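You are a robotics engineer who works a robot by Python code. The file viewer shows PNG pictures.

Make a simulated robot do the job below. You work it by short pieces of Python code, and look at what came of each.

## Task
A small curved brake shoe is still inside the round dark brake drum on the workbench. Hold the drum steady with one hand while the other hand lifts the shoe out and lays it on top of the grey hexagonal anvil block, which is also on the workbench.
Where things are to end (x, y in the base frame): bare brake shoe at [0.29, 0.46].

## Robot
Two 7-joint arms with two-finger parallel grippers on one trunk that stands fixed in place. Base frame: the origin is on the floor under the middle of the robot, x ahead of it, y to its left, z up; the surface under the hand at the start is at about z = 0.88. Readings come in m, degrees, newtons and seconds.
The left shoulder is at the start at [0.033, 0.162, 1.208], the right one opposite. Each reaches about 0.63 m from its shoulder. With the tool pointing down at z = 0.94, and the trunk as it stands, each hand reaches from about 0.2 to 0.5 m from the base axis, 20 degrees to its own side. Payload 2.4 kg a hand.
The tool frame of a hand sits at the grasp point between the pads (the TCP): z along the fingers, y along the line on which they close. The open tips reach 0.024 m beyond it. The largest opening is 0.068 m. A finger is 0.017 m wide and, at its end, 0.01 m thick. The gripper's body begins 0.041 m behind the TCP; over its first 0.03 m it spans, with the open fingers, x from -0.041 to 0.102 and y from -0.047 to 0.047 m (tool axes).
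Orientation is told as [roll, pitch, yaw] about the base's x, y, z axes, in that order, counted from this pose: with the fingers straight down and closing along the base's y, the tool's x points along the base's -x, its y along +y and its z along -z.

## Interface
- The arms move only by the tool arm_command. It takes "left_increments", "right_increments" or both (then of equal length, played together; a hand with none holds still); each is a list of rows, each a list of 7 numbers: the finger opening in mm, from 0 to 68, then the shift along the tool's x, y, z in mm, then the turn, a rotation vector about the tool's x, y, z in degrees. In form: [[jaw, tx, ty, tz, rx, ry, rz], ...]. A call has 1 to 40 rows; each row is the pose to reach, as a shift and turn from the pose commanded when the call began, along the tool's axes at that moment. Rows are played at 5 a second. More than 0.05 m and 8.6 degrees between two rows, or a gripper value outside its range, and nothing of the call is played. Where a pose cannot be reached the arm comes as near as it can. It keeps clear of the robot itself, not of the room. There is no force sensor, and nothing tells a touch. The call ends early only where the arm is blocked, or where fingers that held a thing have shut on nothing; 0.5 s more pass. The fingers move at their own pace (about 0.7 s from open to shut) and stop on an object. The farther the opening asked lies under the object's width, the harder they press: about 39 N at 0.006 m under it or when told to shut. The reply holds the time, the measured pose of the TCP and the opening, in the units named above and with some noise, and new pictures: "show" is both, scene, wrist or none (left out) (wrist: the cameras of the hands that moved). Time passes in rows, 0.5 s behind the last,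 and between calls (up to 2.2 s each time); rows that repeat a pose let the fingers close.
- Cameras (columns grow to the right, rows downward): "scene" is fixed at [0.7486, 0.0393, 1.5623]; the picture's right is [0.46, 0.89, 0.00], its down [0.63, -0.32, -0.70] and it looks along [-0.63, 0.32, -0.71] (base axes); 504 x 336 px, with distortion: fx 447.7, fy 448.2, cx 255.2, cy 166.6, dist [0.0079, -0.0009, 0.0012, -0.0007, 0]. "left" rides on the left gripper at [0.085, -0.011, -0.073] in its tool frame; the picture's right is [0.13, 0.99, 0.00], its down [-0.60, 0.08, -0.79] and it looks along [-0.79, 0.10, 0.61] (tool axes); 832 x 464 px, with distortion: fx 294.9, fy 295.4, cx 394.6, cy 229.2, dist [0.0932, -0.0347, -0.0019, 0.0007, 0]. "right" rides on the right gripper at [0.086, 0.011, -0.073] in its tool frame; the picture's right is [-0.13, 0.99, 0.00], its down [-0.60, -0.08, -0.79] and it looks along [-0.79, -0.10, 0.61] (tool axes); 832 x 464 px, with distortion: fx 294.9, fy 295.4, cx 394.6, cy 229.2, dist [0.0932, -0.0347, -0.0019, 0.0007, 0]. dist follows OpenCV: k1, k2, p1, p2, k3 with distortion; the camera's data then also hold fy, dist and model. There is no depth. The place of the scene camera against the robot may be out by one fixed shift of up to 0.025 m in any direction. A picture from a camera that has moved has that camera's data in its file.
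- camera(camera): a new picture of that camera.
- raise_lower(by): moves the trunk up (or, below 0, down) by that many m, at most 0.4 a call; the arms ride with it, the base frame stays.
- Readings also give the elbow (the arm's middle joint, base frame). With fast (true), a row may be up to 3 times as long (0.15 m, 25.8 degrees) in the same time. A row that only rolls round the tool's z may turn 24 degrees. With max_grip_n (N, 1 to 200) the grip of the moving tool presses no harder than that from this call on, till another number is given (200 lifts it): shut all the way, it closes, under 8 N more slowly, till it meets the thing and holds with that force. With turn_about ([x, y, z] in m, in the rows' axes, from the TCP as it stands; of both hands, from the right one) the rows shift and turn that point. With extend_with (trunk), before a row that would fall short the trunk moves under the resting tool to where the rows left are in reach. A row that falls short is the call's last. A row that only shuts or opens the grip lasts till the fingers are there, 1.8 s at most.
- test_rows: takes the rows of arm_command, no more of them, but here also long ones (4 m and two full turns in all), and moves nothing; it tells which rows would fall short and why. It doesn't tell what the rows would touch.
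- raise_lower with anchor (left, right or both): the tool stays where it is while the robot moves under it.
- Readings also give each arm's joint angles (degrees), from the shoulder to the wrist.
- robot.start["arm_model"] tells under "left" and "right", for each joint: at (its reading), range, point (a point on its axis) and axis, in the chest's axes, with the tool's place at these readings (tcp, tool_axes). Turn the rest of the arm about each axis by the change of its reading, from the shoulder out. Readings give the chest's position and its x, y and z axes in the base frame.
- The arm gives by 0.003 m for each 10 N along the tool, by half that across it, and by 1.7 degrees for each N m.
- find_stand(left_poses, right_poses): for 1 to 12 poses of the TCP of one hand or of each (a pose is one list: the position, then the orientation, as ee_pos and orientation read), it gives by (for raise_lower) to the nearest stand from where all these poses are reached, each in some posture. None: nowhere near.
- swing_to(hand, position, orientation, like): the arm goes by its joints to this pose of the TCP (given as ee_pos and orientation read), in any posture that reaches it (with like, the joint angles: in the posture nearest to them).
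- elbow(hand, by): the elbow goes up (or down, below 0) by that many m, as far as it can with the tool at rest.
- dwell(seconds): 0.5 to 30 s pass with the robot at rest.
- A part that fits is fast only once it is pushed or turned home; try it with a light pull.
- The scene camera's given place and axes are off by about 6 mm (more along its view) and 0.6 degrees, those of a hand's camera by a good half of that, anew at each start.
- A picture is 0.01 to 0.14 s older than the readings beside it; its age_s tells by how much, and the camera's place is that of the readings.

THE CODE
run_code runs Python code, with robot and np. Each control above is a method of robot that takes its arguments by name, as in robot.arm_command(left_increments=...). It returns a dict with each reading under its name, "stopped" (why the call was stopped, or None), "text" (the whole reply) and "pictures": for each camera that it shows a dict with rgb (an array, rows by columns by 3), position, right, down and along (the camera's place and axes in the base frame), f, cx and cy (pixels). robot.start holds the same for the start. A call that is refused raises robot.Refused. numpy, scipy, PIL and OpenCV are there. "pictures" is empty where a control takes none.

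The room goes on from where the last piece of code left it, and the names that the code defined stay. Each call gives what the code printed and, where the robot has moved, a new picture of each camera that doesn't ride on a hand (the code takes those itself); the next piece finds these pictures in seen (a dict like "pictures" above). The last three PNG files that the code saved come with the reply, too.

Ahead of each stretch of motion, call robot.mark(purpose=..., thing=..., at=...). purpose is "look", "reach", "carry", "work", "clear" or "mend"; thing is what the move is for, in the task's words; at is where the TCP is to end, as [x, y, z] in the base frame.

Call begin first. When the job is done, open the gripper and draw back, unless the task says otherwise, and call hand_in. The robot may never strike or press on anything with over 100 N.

Request:
begin()

```text
The code runs in /workdir/runs/start0.
clock: 0.0
left_ee_pos: [0.2548, 0.3863, 1.1671]
left_orientation: [0.0, 0.1, -0.1]
left_gripper_width: 0.068
left_joint angles: [23.6, 100.2, 0.9, 100.7, 103.9, -108.9, 11.2]
left_elbow: [0.0436, 0.3967, 1.2571]
right_ee_pos: [0.3219, 0.0638, 1.19]
right_orientation: [-0.2, 0.1, 0.0]
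right_gripper_width: 0.0682
right_joint angles: [109.6, 1.3, -74.4, 78.5, -76.5, 108.3, -98.4]
right_elbow: [0.261, -0.1426, 1.2797]
trunk travel left (down, up): [-0.422, 0.428]
chest position: [0.0183, 0.0035, 1.2081]
chest axes: [[0.9983, 0.0, -0.0584], [-0.0002, 1.0, -0.0027], [0.0584, 0.0027, 0.9983]]
at 0 s; pictures: scene
```

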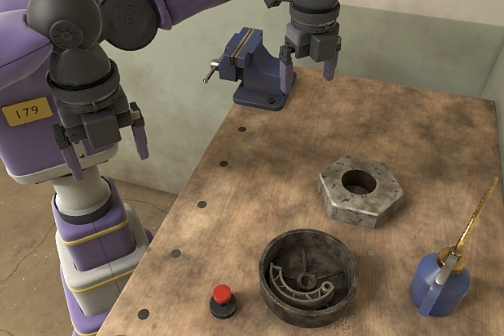

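```python
from PIL import Image
import cv2
print({k:v for k,v in robot.start.items() if k not in('pictures',)})
P={}
for c in ['scene','left','right']:
    r=robot.camera(camera=c)
    p=r['pictures'][c]; P[c]=p
    print(c,{k:v for k,v in p.items() if k!='rgb'})
    im=Image.fromarray(p['rgb'])
    if c=='scene': im=im.resize((1512,1008),Image.LANCZOS)
    im.save(c+'0.png')
```

```text
{'stopped': None, 'text': 'clock: 0.0\nleft_ee_pos: [0.2548, 0.3863, 1.1671]\nleft_orientation: [0.0, 0.1, -0.1]\nleft_gripper_width: 0.068\nleft_joint angles: [23.6, 100.2, 0.9, 100.7, 103.9, -108.9, 11.2]\nleft_elbow: [0.0436, 0.3967, 1.2571]\nright_ee_pos: [0.3219, 0.0638, 1.19]\nright_orientation: [-0.2, 0.1, 0.0]\nright_gripper_width: 0.0682\nright_joint angles: [109.6, 1.3, -74.4, 78.5, -76.5, 108.3, -98.4]\nright_elbow: [0.261, -0.1426, 1.2797]\ntrunk travel left (down, up): [-0.422, 0.428]\nchest position: [0.0183, 0.0035, 1.2081]\nchest axes: [[0.9983, 0.0, -0.0584], [-0.0002, 1.0, -0.0027], [0.0584, 0.0027, 0.9983]]', 'clock': 0.0, 'left_ee_pos': [0.2548, 0.3863, 1.1671], 'left_orientation': [0.0, 0.1, -0.1], 'left_gripper_width': 0.068, 'left_joint angles': [23.6, 100.2, 0.9, 100.7, 103.9, -108.9, 11.2], 'left_elbow': [0.0436, 0.3967, 1.2571], 'right_ee_pos': [0.3219, 0.0638, 1.19], 'right_orientation': [-0.2, 0.1, 0.0], 'right_gripper_width': 0.0682, 'right_joint angles': [109.6, 1.3, -74.4, 78.5, -76.5, 108.3, -98.4], 'right_elbow': [0.261, -0.1426, 1.2797], 'trunk travel left (down, up)': [-0.422, 0.428], 'chest position': [0.0183, 0.0035, 1.2081], 'chest axes': [[0.9983, 0.0, -0.0584], [-0.0002, 1.0, -0.0027], [0.0584, 0.0027, 0.9983]], 'arm_model': {'left': {'at': [23.6, 100.18, 0.85, 100.67, 103.92, -108.93, 11.23], 'range': [[-66.0, 170.0], [-23.0, 147.0], [-147.0, 147.0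], [2.0, 144.0], [-164.0, 164.0], [-115.0, 115.0], [-172.0, 172.0]], 'point': [[0.0152, 0.0978, 0.0004], [0.0152, 0.1589, 0.0006], [0.0101, 0.2295, 0.0124], [0.0219, 0.3942, 0.0508], [0.0885, 0.4064, 0.0839], [0.2246, 0.3785, 0.1409], [0.228, 0.3788, 0.086]], 'axis': [[0.0002, -1.0, -0.0027], [0.9148, -0.001, 0.4039], [0.0715, -0.9838, -0.1643], [0.4111, 0.1792, -0.8938], [-0.9063, 0.1857, -0.3796], [-0.1939, -0.9809, -0.0167], [-0.0612, -0.0049, 0.9981]], 'slides': [False, False, False, False, False, False, False], 'tcp': [0.2348, 0.3793, -0.0248], 'tool_axes': [[-0.9981, -0.0002, -0.0612], [-0.0005, 1.0, 0.0049], [0.0612, 0.0049, -0.9981]]}, 'right': {'at': [109.57, 1.32, -74.36, 78.47, -76.49, 108.31, -98.41], 'range': [[-66.0, 170.0], [-23.0, 147.0], [-147.0, 147.0], [2.0, 144.0], [-164.0, 164.0], [-115.0, 115.0], [-172.0, 172.0]], 'point': [[0.0153, -0.1044, -0.0001], [0.0153, -0.1655, -0.0003], [0.0828, -0.1673, 0.024], [0.2384, -0.146, 0.0876], [0.2714, -0.0854, 0.1179], [0.2892, 0.0554, 0.1669], [0.2926, 0.0556, 0.112]], 'axis': [[0.0002, -1.0, -0.0027], [0.3387, 0.0026, -0.9409], [0.9407, -0.0238, 0.3385], [-0.3319, -0.272, 0.9032], [0.1189, 0.9378, 0.3261], [-0.9874, 0.1461, -0.0602], [0.0615, 0.0043, -0.9981]], 'slides': [False, False, False, False, False, False, False], 'tcp': [0.2994, 0.0561, 0.0012], 'tool_axes': [[-0.9981, -0.0002, -0.0615], [-0.0005, 1.0, 0.0042], [0.0615, 0.0043, -0.9981]]}}}
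scene {'position': array([0.7486, 0.0393, 1.5623]), 'right': array([0.4552, 0.8904, 0.    ]), 'down': array([ 0.632 , -0.3231, -0.7044]), 'along': array([-0.6272,  0.3207, -0.7098]), 'f': 447.7, 'cx': 255.2, 'cy': 166.6, 'fy': 448.2, 'dist': array([ 0.0079, -0.0009,  0.0012, -0.0007,  0.    ]), 'model': 'radial', 'age_s': 0.104}
left {'position': array([0.1695, 0.3754, 1.2412]), 'right': array([-0.1296,  0.9916, -0.0012]), 'down': array([0.6042, 0.0799, 0.7928]), 'along': array([ 0.7862,  0.102 , -0.6095]), 'f': 294.9, 'cx': 394.6, 'cy': 229.2, 'fy': 295.4, 'dist': array([ 0.0932, -0.0347, -0.0019,  0.0007,  0.    ]), 'model': 'radial', 'age_s': 0.117}
right {'position': array([0.2359, 0.074 , 1.2629]), 'right': array([ 1.272e-01,  9.919e-01, -6.000e-04]), 'down': array([ 0.6059, -0.0772,  0.7918]), 'along': array([ 0.7853, -0.1011, -0.6108]), 'f': 294.9, 'cx': 394.6, 'cy': 229.2, 'fy': 295.4, 'dist': array([ 0.0932, -0.0347, -0.0019,  0.0007,  0.    ]), 'model': 'radial', 'age_s': 0.112}
at 0 s; pictures: scene0.png, left0.png, right0.png
```

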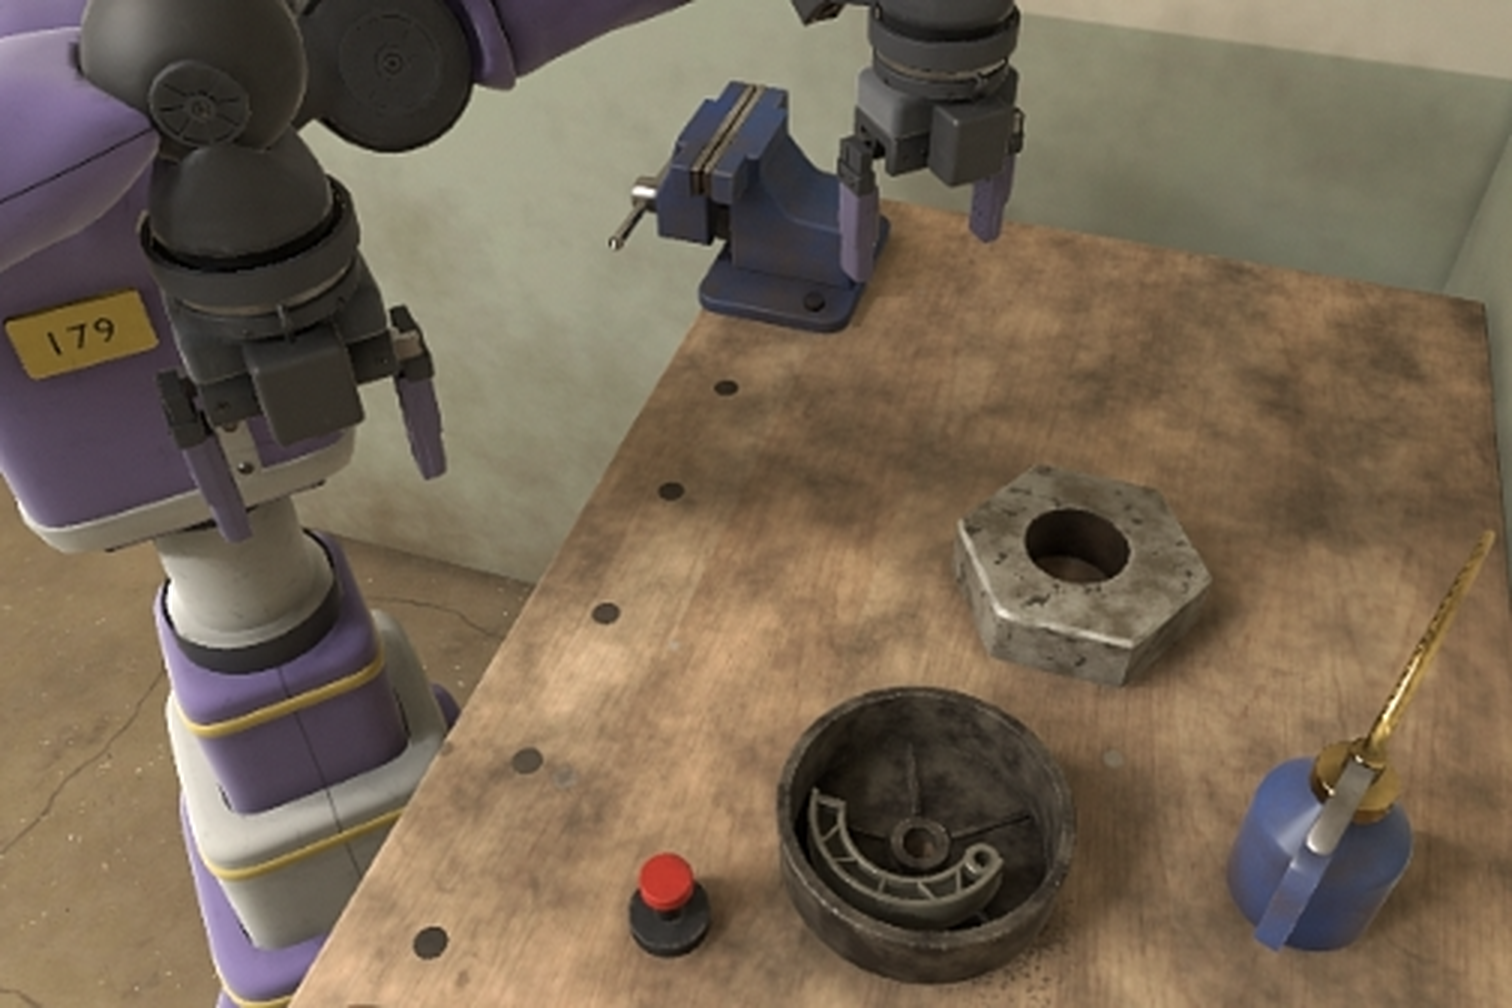

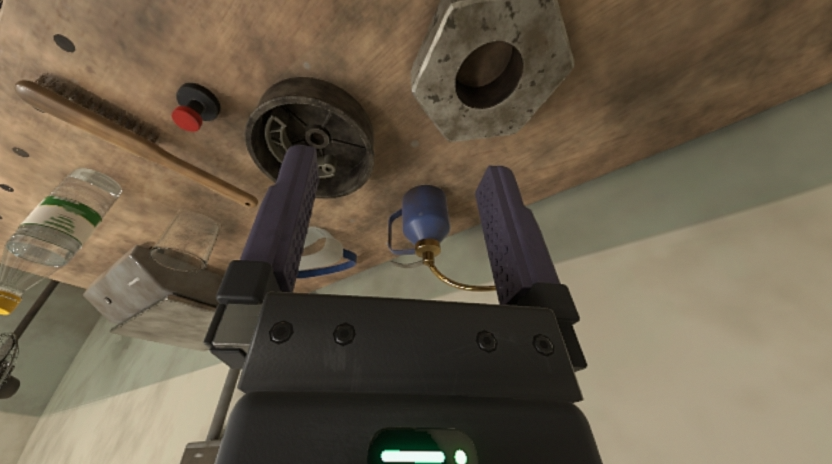

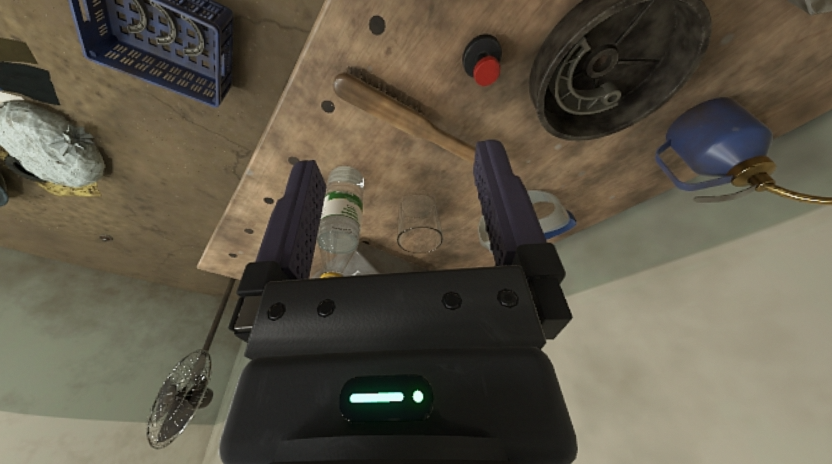

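```python
def K(p): return np.array([[p['f'],0,p['cx']],[0,p['fy'],p['cy']],[0,0,1]])
def Rm(p): return np.array([p['right'],p['down'],p['along']],float)
def ray(p,u,v):
    n=cv2.undistortPoints(np.array([[[u,v]]],float),K(p),np.array(p['dist']))[0,0]
    d=Rm(p).T@np.array([n[0],n[1],1]); return d/np.linalg.norm(d)
def bp(p,u,v,z):
    d=ray(p,u,v);o=np.array(p['position']);return o+d*(z-o[2])/d[2]
def proj(p,X):
    X=np.atleast_2d(np.array(X,float));c=(X-np.array(p['position']))@Rm(p).T
    return cv2.projectPoints(c,np.zeros(3),np.zeros(3),K(p),np.array(p['dist']))[0][:,0]
def tri(obs):
    A=np.zeros((3,3));b=np.zeros(3)
    for p,u,v in obs:
        d=ray(p,u,v);M=np.eye(3)-np.outer(d,d);A+=M;b+=M@np.array(p['position'])
    X=np.linalg.solve(A,b)
    return X,[np.round(proj(p,X)[0]-[u,v],1) for p,u,v in obs]
from PIL import ImageDraw
def crop(p,box,s,name,pts=None,gamma=0.7,grid=20):
    x0,y0,x1,y1=box
    a=(255*(p['rgb'][y0:y1,x0:x1]/255.)**gamma).astype(np.uint8)
    im=Image.fromarray(a).resize(((x1-x0)*s,(y1-y0)*s),Image.BICUBIC)
    d=ImageDraw.Draw(im)
    if grid:
        for x in range((x0//grid+1)*grid,x1,grid):
            X=(x-x0+.5)*s; d.line([X,0,X,8],fill='yellow'); d.text((X+2,8),str(x),fill='yellow')
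        for y in range((y0//grid+1)*grid,y1,grid):
            Y=(y-y0+.5)*s; d.line([0,Y,8,Y],fill='yellow'); d.text((10,Y-4),str(y),fill='yellow')
    if pts is not None:
        for col,q in pts:
            for u,v in q:
                X=(u-x0+.5)*s;Y=(v-y0+.5)*s; d.ellipse([X-1.5,Y-1.5,X+1.5,Y+1.5],fill=col)
    im.save(name)
crop(P['scene'],(245,145,415,336),6,'a.png')
crop(P['left'],(230,60,400,215),7,'b.png')
crop(P['right'],(515,0,725,155),6,'c.png')
```

```text
at 0 s; pictures: a.png, b.png, c.png
```

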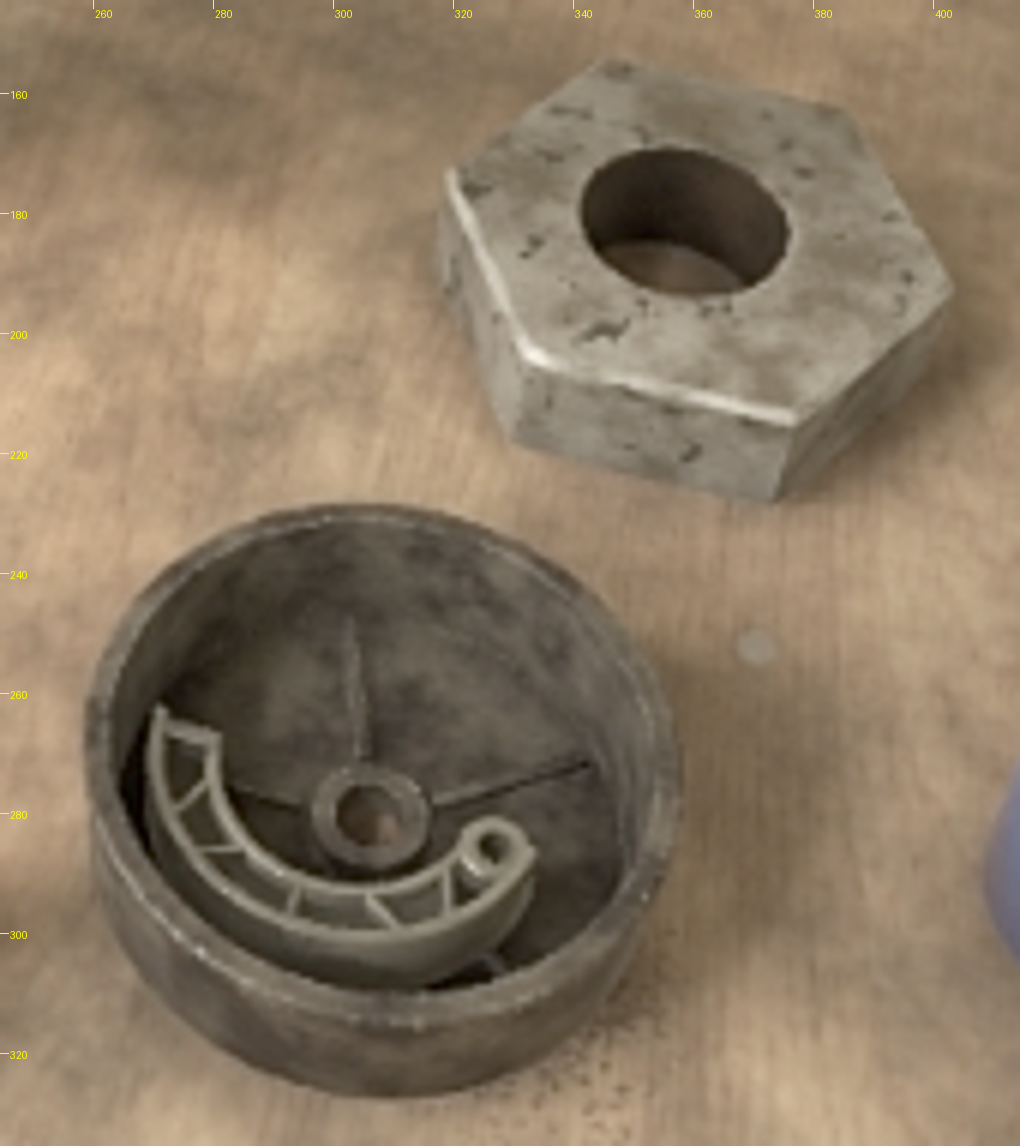

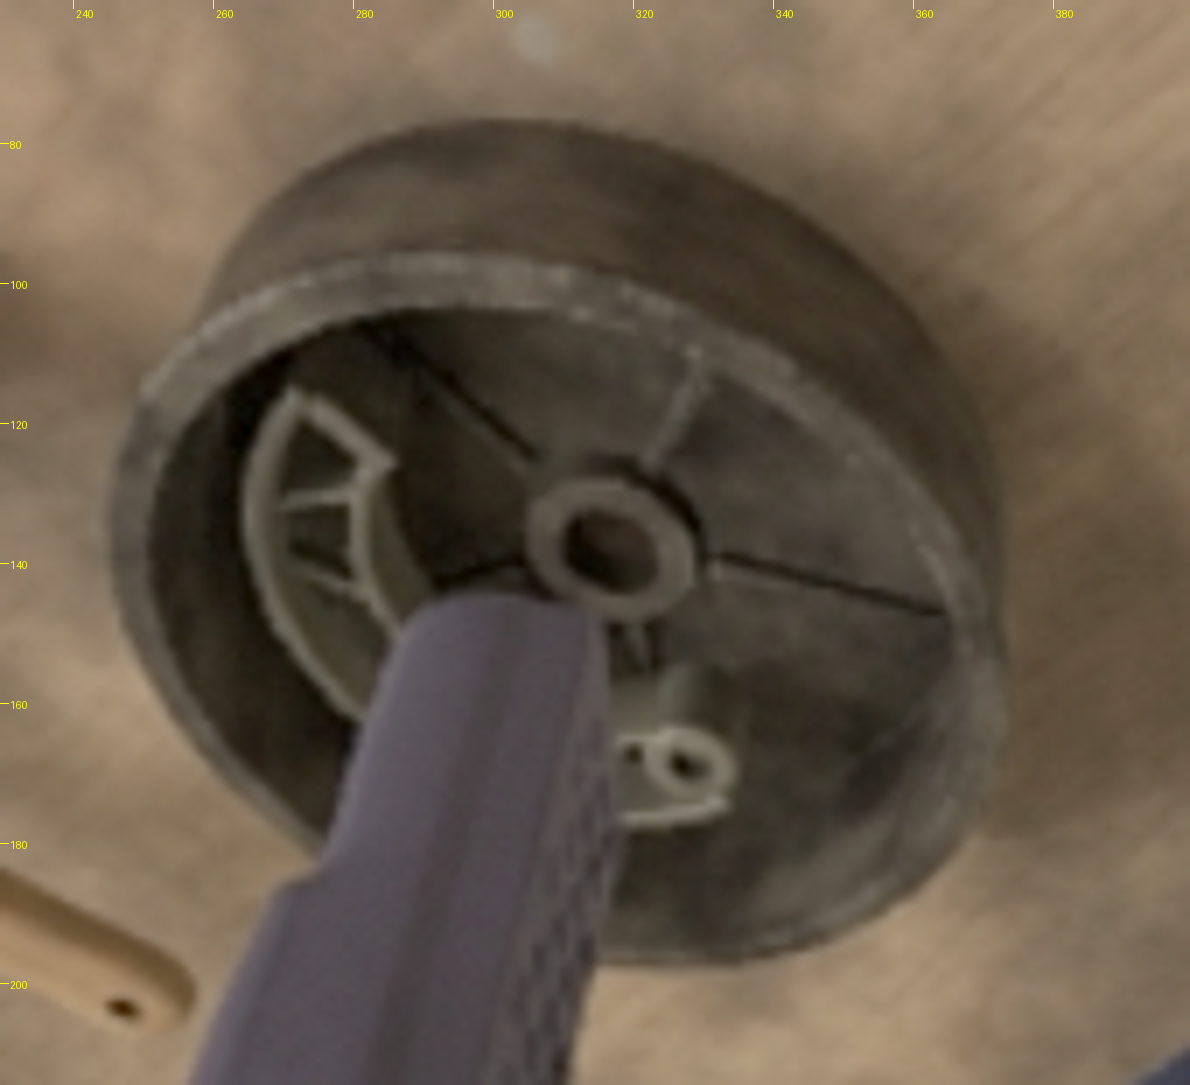

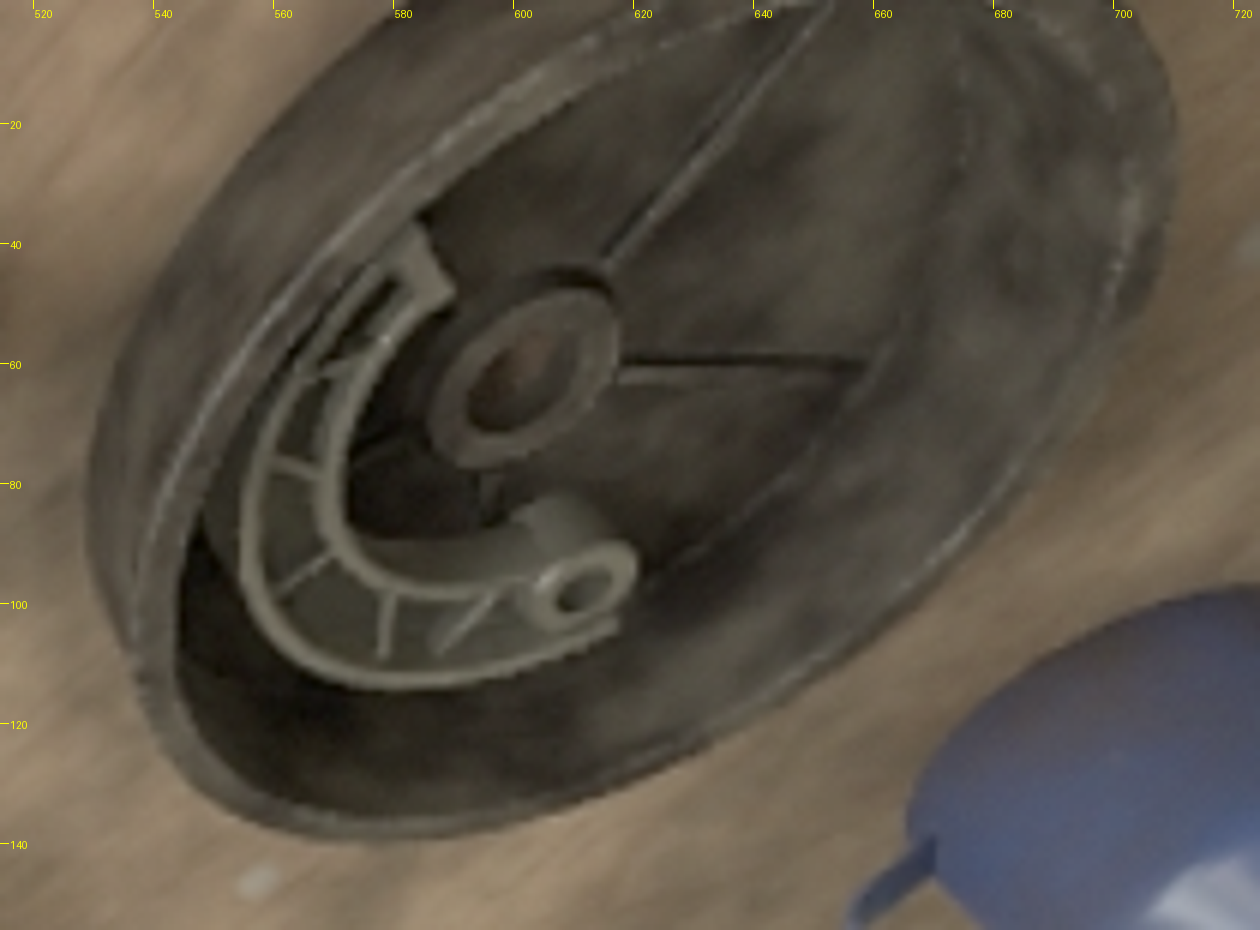

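```python
S,L,R=P['scene'],P['left'],P['right']
fs=lambda X,Y:(245+X/6-.5,145+Y/6-.5)
fl=lambda X,Y:(230+X/7-.5,60+Y/7-.5)
fr=lambda X,Y:(515+X/6-.5,0+Y/6-.5)
pts={'hub':(fs(369,815),fl(610,549),fr(524,378)),'eye':(fs(492,846),fl(687,764),fr(583,587)),'incorner':(fs(217,735),fl(393,462),fr(450,295)),
'button':((222,293),(186,118),(487,70.5))}
for k,(s,l,r) in pts.items():
    X,e=tri([(L,*l),(R,*r)]);print(k,X.round(4),e,'scene err',(proj(S,X)[0]-s).round(1), tri([(S,*s),(L,*l),(R,*r)]))
crop(L,(400,0,590,155),6,'a.png')
crop(L,(0,0,280,330),4,'b.png')
crop(R,(280,0,600,290),4,'c.png')
```

```text
hub [0.4399 0.2982 0.8784] [array([-0.1, -0.7]), array([0.1, 0.8])] scene err [2.1 5.8] (array([0.43460009, 0.29726587, 0.8855952 ]), [array([0.3, 1.4]), array([-2. , -0.8]), array([ 3.7, -1. ])])
eye [0.4736 0.3145 0.901 ] [array([-0.2, -1. ]), array([0.2, 1.2])] scene err [2.3 6. ] (array([0.46794089, 0.31344332, 0.9075536 ]), [array([0.2, 1.4]), array([-1.8, -1.1]), array([ 3.8, -0.3])])
incorner [0.4104 0.2657 0.9011] [array([-0.1, -0.5]), array([0.1, 0.6])] scene err [2.8 6.1] (array([0.40506148, 0.264719  , 0.90854638]), [array([0.9, 1.4]), array([-3. , -0.9]), array([ 3.8, -1.7])])
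button [0.4097 0.156  0.914 ] [array([-0.1, -0.2]), array([0. , 0.2])] scene err [1.4 3.1] (array([0.40717798, 0.15616628, 0.91737266]), [array([0.7, 0.7]), array([-2.1, -0.5]), array([ 1.1, -0.7])])
at 0 s; pictures: a.png, b.png, c.png
```

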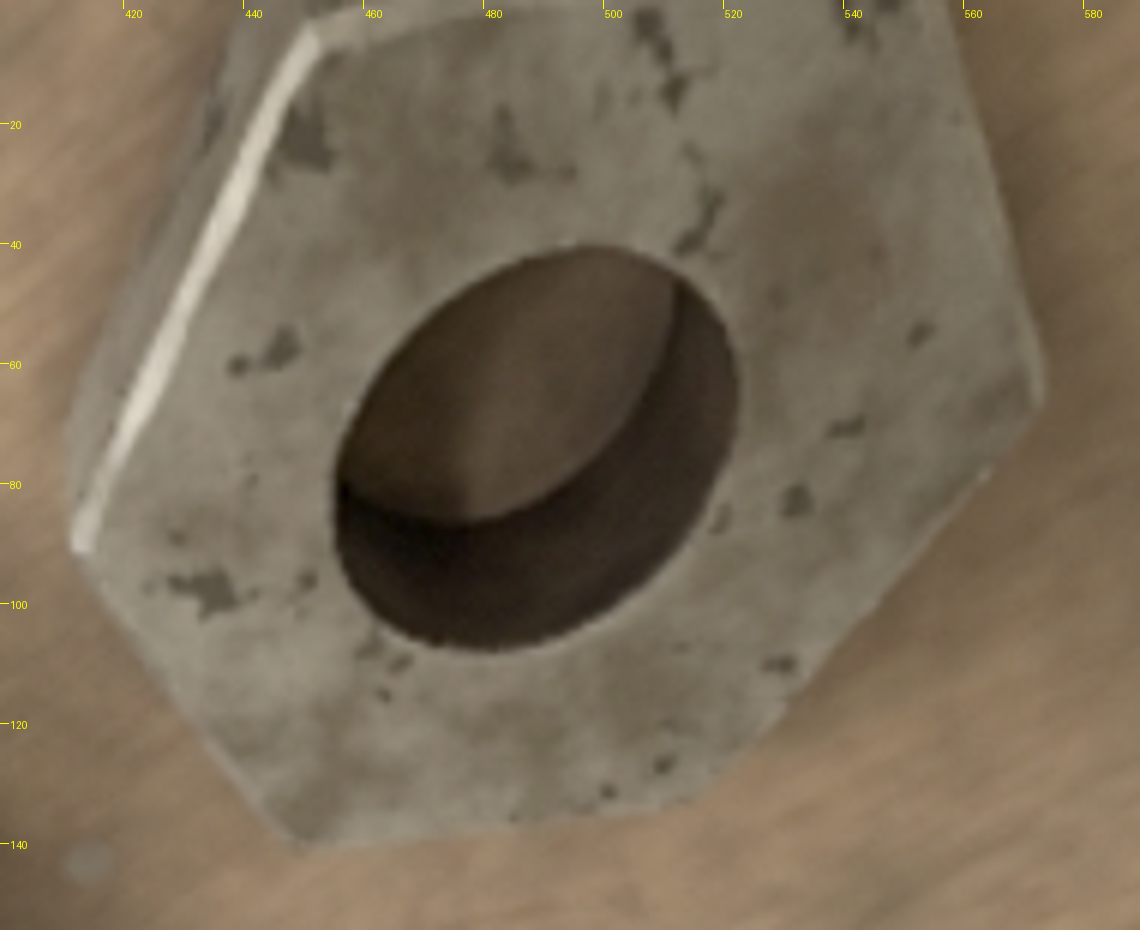

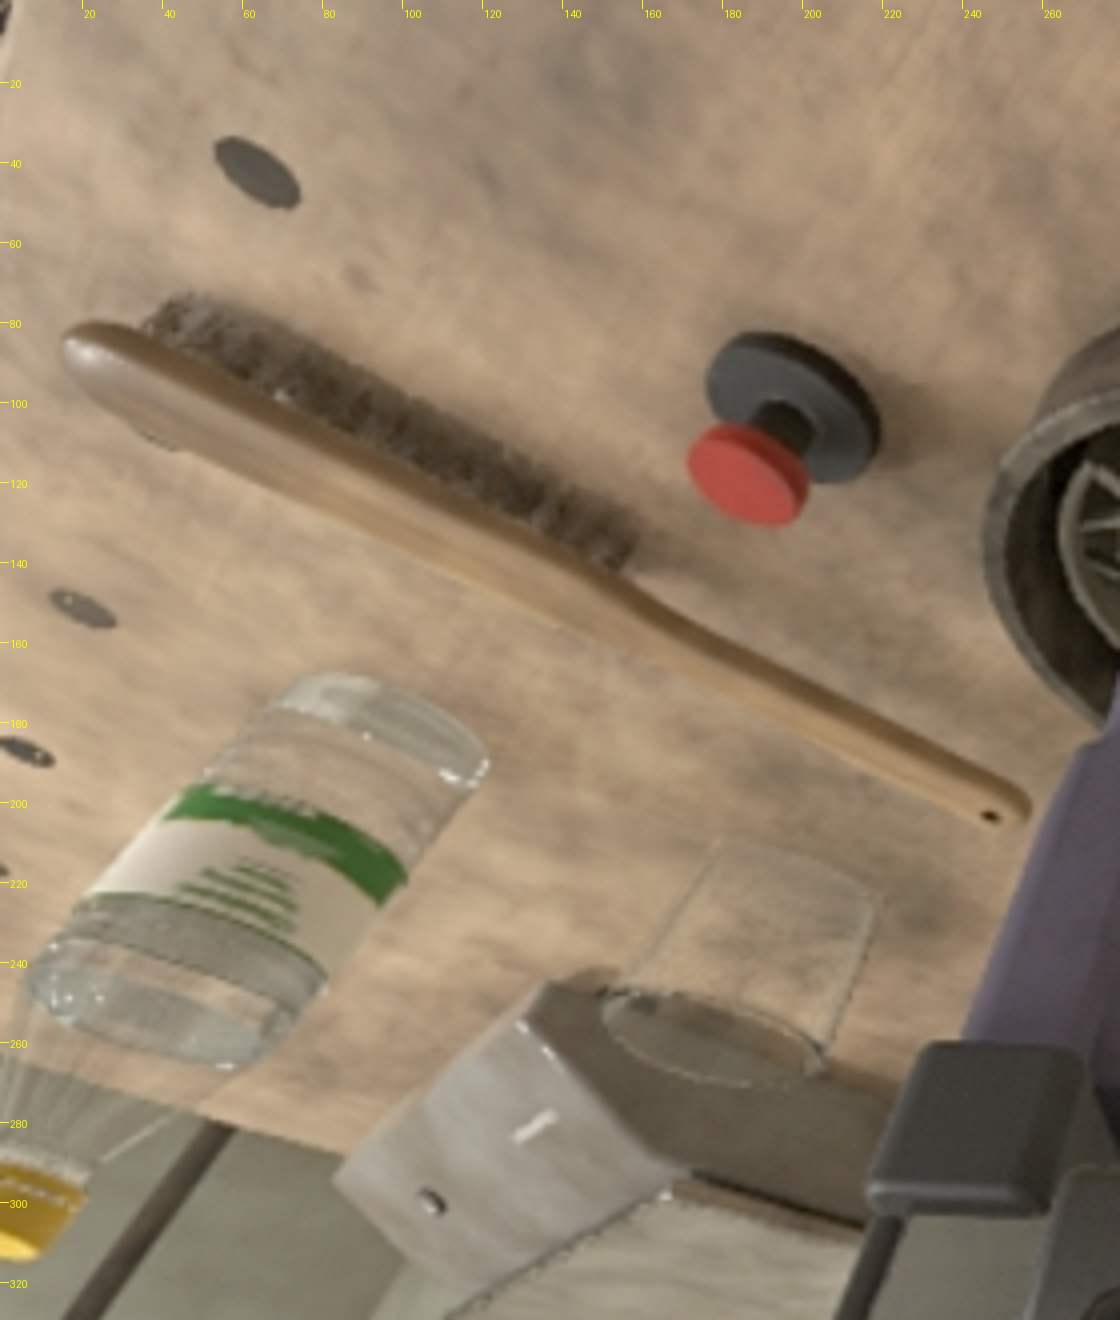

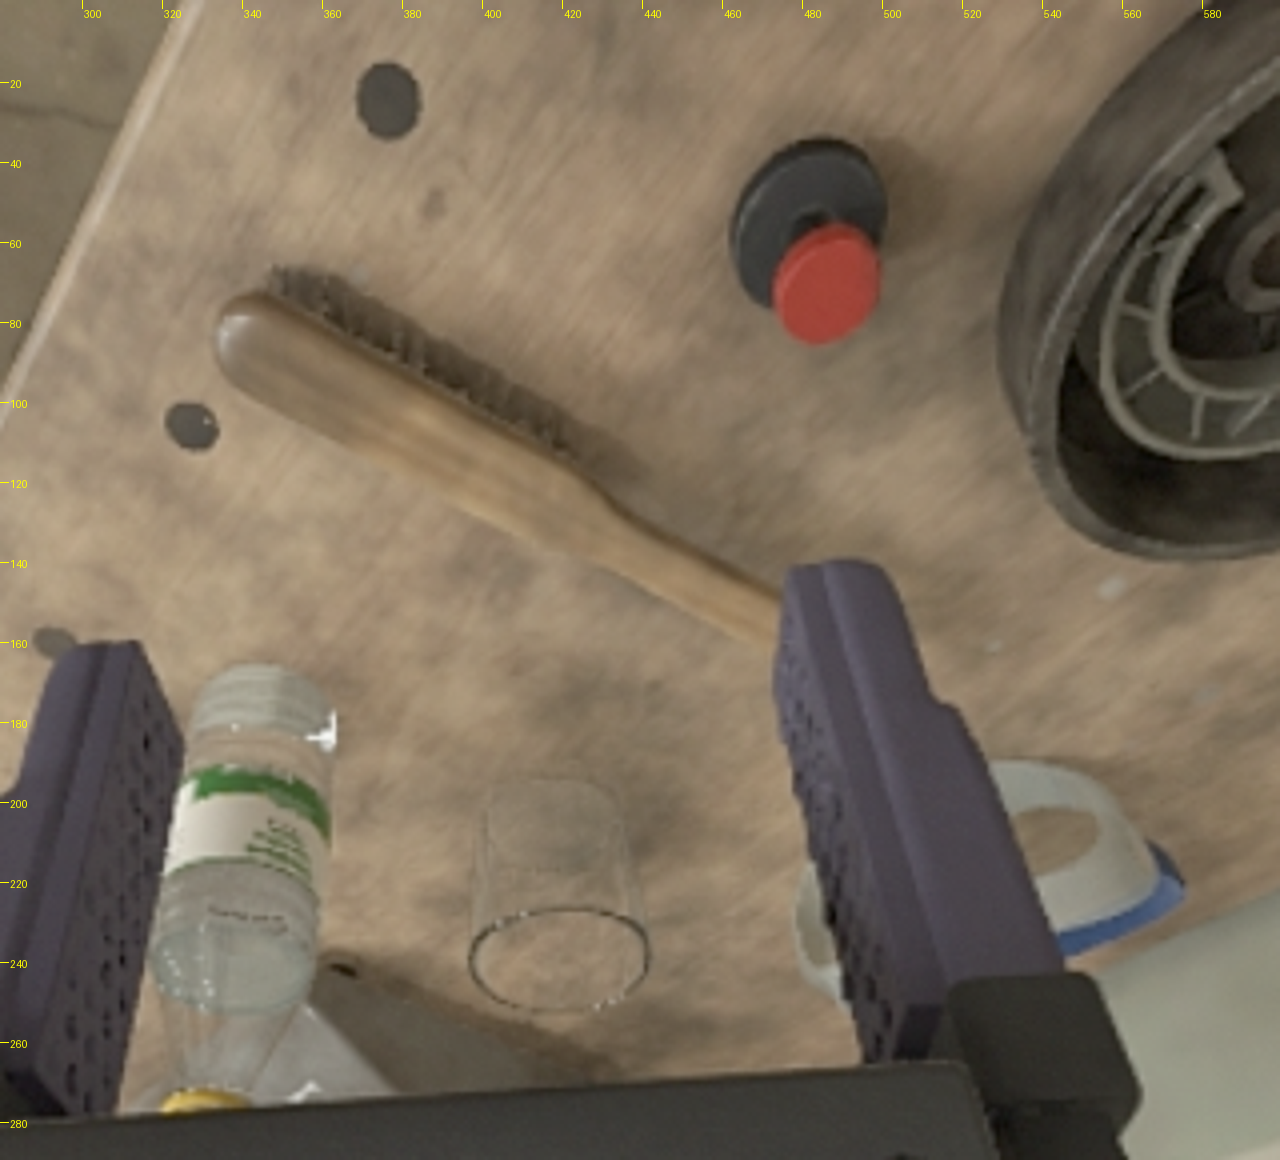

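```python
from scipy.optimize import least_squares
from scipy.spatial.transform import Rotation as Rot
fa=lambda X,Y:(400+X/6-.5,Y/6-.5)
fb=lambda X,Y:(X/4-.5,Y/4-.5)
fc=lambda X,Y:(280+X/4-.5,Y/4-.5)
f3=lambda X,Y:(X/3-.5,Y/3-.5)
feat={'hub':dict(S=fs(369,815),L=fl(610,549),R=fr(524,378)),'eye':dict(S=fs(492,846),L=fl(687,764),R=fr(583,587)),
'inc':dict(S=fs(217,735),L=fl(393,462),R=fr(450,295)),
'button':dict(S=f3(666,877),L=fb(746,478),R=fc(828,287)),
'T_holeA':dict(S=f3(430,942),L=fb(257,173),R=fc(388,101)),
'T_holeC':dict(L=fb(83,609),R=fc(55,642)),
'T_stain':dict(L=fb(358,277),R=fc(433,204),S=f3(463,975)),
'T_spot':dict(L=fa(89,863),S=fs(757,648)),
'A_m1':dict(L=fa(207,590),S=fs(604,331)),
'A_m2':dict(L=fa(281,349),S=fs(535,243)),
'A_m3':dict(L=fa(238,366),S=fs(526,254)),
}
circ={'rim_o':dict(S=[fs(*q) for q in [(85,740),(110,640),(200,548),(360,503),(520,540),(640,650),(682,780)]],
   L=[fl(*q) for q in [(108,520),(140,680),(250,810),(700,967),(900,900),(1005,720),(200,330),(440,253),(700,312)]],
   R=[fr(*q) for q in [(150,730),(230,812),(370,842),(600,795),(830,665),(1000,520),(1120,340),(250,335),(450,140)]]),
 'rim_i':dict(S=[fs(*q) for q in [(110,760),(150,870),(260,955),(400,992),(540,962),(630,870)]],
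   L=[fl(*q) for q in [(150,520),(200,400),(320,325),(460,308),(175,660),(280,795)]],
   R=[fr(*q) for q in [(175,640),(200,505),(300,340),(480,165),(220,765),(370,815),(600,775)]]),
 'base':dict(S=[fs(*q) for q in [(250,1062),(400,1098),(540,1050)]],L=[fl(*q) for q in [(350,150),(510,119),(700,157),(880,285)]],R=[fr(*q) for q in [(100,400),(190,225),(330,60)]]),
 'hole':dict(S=[fs(*q) for q in [(581,208),(610,163),(670,147),(750,172),(791,235),(760,282),(700,297),(620,270)]],
   L=[fa(*q) for q in [(333,510),(380,365),(480,277),(600,245),(700,292),(740,400),(690,535),(590,622),(480,652),(375,615)]]),
 'holeb':dict(S=[fs(*q) for q in [(620,242),(660,239),(720,262)]],L=[fa(*q) for q in [(400,515),(480,522),(580,475),(660,370)]]),
 'shoe_o':dict(S=[fs(*q) for q in [(149,760),(170,840),(240,910),(350,944),(450,930),(520,875)]],
    L=[fl(*q) for q in [(265,430),(243,510),(270,615),(340,705),(660,826),(720,815)]],
    R=[fr(*q) for q in [(290,375),(250,460),(240,550),(290,655),(400,690),(520,672),(610,632)]]),
 'shoe_i':dict(S=[fs(*q) for q in [(220,770),(245,830),(300,870),(370,883),(440,862)]],
    L=[fl(*q) for q in [(372,500),(370,560),(400,625)]],
    R=[fr(*q) for q in [(400,345),(355,425),(345,510),(380,568),(450,586),(510,580)]]),
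}
base={'S':S,'L':L,'R':R}
def adj(p,d):
    q=dict(p);Rr=Rot.from_rotvec(d[3:]).as_matrix()
    q['position']=np.array(p['position'])+d[:3]
    for k in['right','down','along']: q[k]=Rr@np.array(p[k])
    return q
names=list(feat)
X0=[tri([(base[c],*uv) for c,uv in feat[n].items()])[0] for n in names]
g0=dict(zt=.87,dx=.437,dy=.297,ro=.08,ri=.073,zr=.92,rb=.08,ax=.29,ay=.46,ar=.03,az=.91,sx=.437,sy=.297,so=.055,si=.04,sz=.903)
gk=list(g0)
def unpack(x):
    cams={c:adj(base[c],x[6*i:6*i+6]) for i,c in enumerate('SLR')}
    g=dict(zip(gk,x[18:18+len(gk)]));X=x[18+len(gk):].reshape(-1,3)
    return cams,g,X
def cdef(g): return {'rim_o':(g['dx'],g['dy'],g['zr'],g['ro']),'rim_i':(g['dx'],g['dy'],g['zr'],g['ri']),'base':(g['dx'],g['dy'],g['zt'],g['rb']),'hole':(g['ax'],g['ay'],g['az'],g['ar']),'holeb':(g['ax'],g['ay'],g['zt'],g['ar']),'shoe_o':(g['sx'],g['sy'],g['sz'],g['so']),'shoe_i':(g['sx'],g['sy'],g['sz'],g['si'])}
def res(x):
    cams,g,X=unpack(x);r=[]
    r+=list(x[0:3]/.015)+list(x[3:6]/np.radians(.4))
    for i in(1,2): r+=list(x[6*i:6*i+3]/.0025)+list(x[6*i+3:6*i+6]/np.radians(.3))
    for n,Xn in zip(names,X):
        for c,uv in feat[n].items(): r+=list((proj(cams[c],Xn)[0]-uv)/.5)
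        if n[:2]=='T_': r.append((Xn[2]-g['zt'])/.0005)
        if n[:2]=='A_': r.append((Xn[2]-g['az'])/.0005)
        if n in('inc',): r.append((Xn[2]-g['sz'])/.001)
    for n,(cx,cy,z,rad) in cdef(g).items():
        for c,uvs in circ[n].items():
            for uv in uvs:
                q=bp(cams[c],*uv,z); r.append((np.hypot(q[0]-cx,q[1]-cy)-rad)/.001)
    r.append((g['zt']-.88)/.01)
    return np.array(r)
x0=np.r_[np.zeros(18),list(g0.values()),np.ravel(X0)]
sol=least_squares(res,x0,loss='soft_l1',x_scale=.01)
cams,g,X=unpack(sol.x)
print(sol.cost,len(sol.fun));print({k:round(v,4) for k,v in g.items()})
for i in range(3): print(sol.x[6*i:6*i+3].round(4),np.degrees(sol.x[6*i+3:6*i+6]).round(2))
for n,q in zip(names,X): print(n,q.round(4))
cov=np.linalg.inv(sol.jac.T@sol.jac);print(dict(zip(gk,np.sqrt(np.diag(cov))[18:18+len(gk)].round(4))))
for q in [(447,172),(608,58),(845,105),(953,288),(795,420),(530,358)]: print('anvil corner',bp(cams['S'],*fs(*q),g['az']).round(3))
print('shoe ends',bp(cams['S'],*fs(160,708),g['sz']),bp(cams['S'],*fs(536,852),g['sz']))
print('oil cap',tri([(cams['S'],*f3(1365,755)),(cams['L'],428,258),(cams['R'],760,182)]))
print('bottle cap',tri([(cams['L'],5,303),(cams['R'],331,280)]))
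print('glass',tri([(cams['L'],178,259),(cams['R'],419.5,239)]))
print('brush',tri([(cams['L'],17,86),(cams['R'],336,82)]),bp(cams['L'],250,203,.89))
```

```text
36.422155849787565 195
{'zt': np.float64(0.8786), 'dx': np.float64(0.4345), 'dy': np.float64(0.2992), 'ro': np.float64(0.0789), 'ri': np.float64(0.0718), 'zr': np.float64(0.9275), 'rb': np.float64(0.0754), 'ax': np.float64(0.3128), 'ay': np.float64(0.4891), 'ar': np.float64(0.033), 'az': np.float64(0.9236), 'sx': np.float64(0.4283), 'sy': np.float64(0.2967), 'so': np.float64(0.0563), 'si': np.float64(0.037), 'sz': np.float64(0.9129)}
[-0.0025  0.0057 -0.0121] [0.2  0.12 0.15]
[ 0.0024 -0.0005 -0.0027] [-0.1  -0.15 -0.13]
[-0.0022  0.0004  0.0044] [ 0.57 -0.09  0.16]
hub [0.4341 0.2996 0.8899]
eye [0.4671 0.3155 0.9119]
inc [0.4053 0.2675 0.9121]
button [0.4074 0.1597 0.9212]
T_holeA [0.3619 0.0411 0.8786]
T_holeC [ 0.5297 -0.1252  0.8785]
T_stain [0.3882 0.0504 0.8787]
T_spot [0.4331 0.436  0.8785]
A_m1 [0.3399 0.4389 0.9236]
A_m2 [0.2995 0.4413 0.9236]
A_m3 [0.3027 0.4351 0.9237]
{'zt': np.float64(0.0052), 'dx': np.float64(0.0039), 'dy': np.float64(0.0025), 'ro': np.float64(0.0009), 'ri': np.float64(0.0009), 'zr': np.float64(0.0048), 'rb': np.float64(0.0009), 'ax': np.float64(0.0034), 'ay': np.float64(0.0037), 'ar': np.float64(0.0005), 'az': np.float64(0.0049), 'sx': np.float64(0.004), 'sy': np.float64(0.0027), 'so': np.float64(0.001), 'si': np.float64(0.001), 'sz': np.float64(0.005)}
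anvil corner [0.261 0.433 0.924]
anvil corner [0.24  0.511 0.924]
anvil corner [0.294 0.568 0.924]
anvil corner [0.374 0.546 0.924]
anvil corner [0.394 0.47  0.924]
anvil corner [0.339 0.412 0.924]
shoe ends [0.39075661 0.25667178 0.91289759] [0.47461044 0.32443435 0.91289759]
oil cap (array([0.54470863, 0.47301029, 1.00190705]), [array([-0.5,  0.9]), array([0. , 0.6]), array([ 1.6, -0.5])])
bottle cap (array([ 0.58636002, -0.05453961,  1.0771242 ]), [array([-0.3, -3.5]), array([0.8, 3. ])])
glass (array([0.65427537, 0.0682832 , 0.96704105]), [array([-0. , -0.1]), array([0. , 0.1])])
brush (array([ 0.40102388, -0.0137275 ,  0.90909118]), [array([0.5, 0.8]), array([-0.3, -0.8])]) [0.58369003 0.17614805 0.89      ]
at 0 s; pictures: none, as the robot has not moved
```

```python
R0=np.diag([-1.,1,-1])
def rpy2R(o): return Rot.from_euler('xyz',o,degrees=True).as_matrix()@R0
def R2rpy(M): return Rot.from_matrix(M@R0.T).as_euler('xyz',degrees=True)
def toolR(yaw,tilt):
    # tilt>0: hand body leans toward the tool's +x (camera side); <0 camera on top
    return Rot.from_euler('z',yaw,degrees=True).as_matrix()@Rot.from_euler('y',-tilt,degrees=True).as_matrix()@R0
def pose(p,M): return [float(v) for v in list(p)+list(R2rpy(M))]
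u=lambda a:np.array([np.cos(np.radians(a)),np.sin(np.radians(a)),0])
D=np.array([g['dx'],g['dy'],0]);SC=np.array([g['sx'],g['sy'],0])
pl=SC+.0467*u(-51)+[0,0,.918]
print(robot.find_stand(left_poses=[pose(pl,toolR(39,0))]))
for th in (135,160,180,200,225,250):
    for t in (0,30,45,60):
        out=[]
        for flip in (0,1):
            M=toolR(th-90,t) if not flip else toolR(th+90,-t)
            r=robot.find_stand(right_poses=[pose(D+.0753*u(th)+[0,0,.925],M)])
            out.append(r.get('by',r['text']))
        print(th,t,out)
```

```text
{'stopped': None, 'text': 'by: -0.2', 'by': -0.2, 'pictures': {}}
135 0 [None, None]
135 30 [None, None]
135 45 [None, None]
135 60 [None, None]
160 0 [None, None]
160 30 [None, None]
160 45 [None, None]
160 60 [None, None]
180 0 [None, None]
180 30 [None, None]
180 45 [None, None]
180 60 [-0.2, -0.2]
200 0 [None, None]
200 30 [None, None]
200 45 [None, None]
200 60 [None, None]
225 0 [None, None]
225 30 [None, None]
225 45 [None, None]
225 60 [None, None]
250 0 [None, None]
250 30 [None, None]
250 45 [None, None]
250 60 [None, None]
at 0 s; pictures: scene
```

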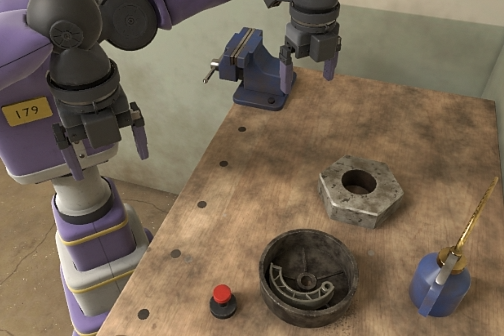

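```python
import time
t0=time.time()
def maxreach(hand,p0,dirn,M,lo,hi,n=8):
    best=None
    for i in range(n):
        m=(lo+hi)/2
        b=robot.find_stand(**{hand+'_poses':[pose(np.array(p0)+m*dirn,M)]})['by']
        if b is None: hi=m
        else: lo=m;best=b
    return round(lo,4),best
for z in (0.6,0.7,0.8,0.85,0.9,0.925,0.95,1.0,1.05,1.2):
    print(z,maxreach('right',[0.033,-.162,z],u(0),toolR(0,0),.3,.7),maxreach('right',[0.033,-.162,z],u(48),toolR(48,0),.3,.7),time.time()-t0)
```

```text
0.6 (0.5125, -0.4) (0.4578, -0.4) 1.6235086917877197
0.7 (0.5094, -0.4) (0.4578, -0.4) 3.2822413444519043
0.8 (0.4844, -0.3) (0.4516, -0.3) 4.957369327545166
0.85 (0.4734, -0.3) (0.4484, -0.2) 6.657991409301758
0.9 (0.4625, -0.2) (0.4453, -0.2) 8.330446243286133
0.925 (0.4594, -0.2) (0.4437, -0.2) 9.981598615646362
0.95 (0.4531, -0.2) (0.4422, -0.1) 11.597111701965332
1.0 (0.4469, -0.1) (0.4406, -0.1) 13.258849859237671
1.05 (0.4391, 0.0) (0.4375, 0.0) 14.939198970794678
1.2 (0.4281, 0.1) (0.4297, 0.1) 16.570988178253174
at 0 s; pictures: scene
```

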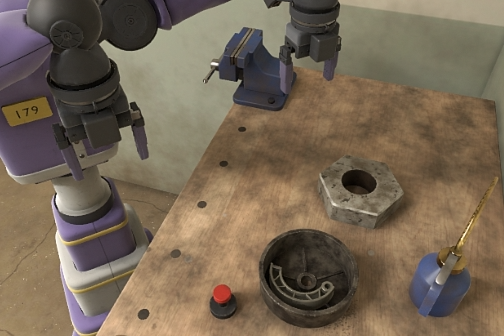

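```python
for th in (160,165,170,175,180,185,190,195,200):
    o=None
    for t in range(40,91,2):
        b=robot.find_stand(right_poses=[pose(D+.0753*u(th)+[0,0,.928],toolR(th+90,-t))])['by']
        if b is not None: o=(t,b);break
    print(th,o)
for q in [(300,1000),(450,740),(600,480),(700,320)]: print('edge',bp(cams['S'],*f3(*q),g['zt']).round(3))
for q in [(705,300),(835,330),(888,230)]: print('vise base',bp(cams['S'],*f3(*q),g['zt']).round(3))
crop(S,(20,0,170,195),6,'a.png',gamma=.5)
crop(S,(255,0,355,100),10,'b.png',gamma=.5)
```

```text
160 (72, -0.2)
165 (64, -0.3)
170 (60, -0.3)
175 (58, -0.2)
180 (58, -0.2)
185 (60, -0.3)
190 (64, -0.3)
195 (72, -0.3)
code7:5: UserWarning: Gimbal lock detected. Setting third angle to zero since it is not possible to uniquely determine all angles.
  b=robot.find_stand(right_poses=[pose(D+.0753*u(th)+[0,0,.928],toolR(th+90,-t))])['by']
200 (90, -0.3)
edge [ 0.363 -0.028  0.879]
edge [0.243 0.089 0.879]
edge [0.075 0.253 0.879]
edge [-0.063  0.396  0.879]
vise base [-0.086  0.411  0.879]
vise base [-0.002  0.488  0.879]
vise base [-0.106  0.6    0.879]
at 0 s; pictures: scene, a.png, b.png
```

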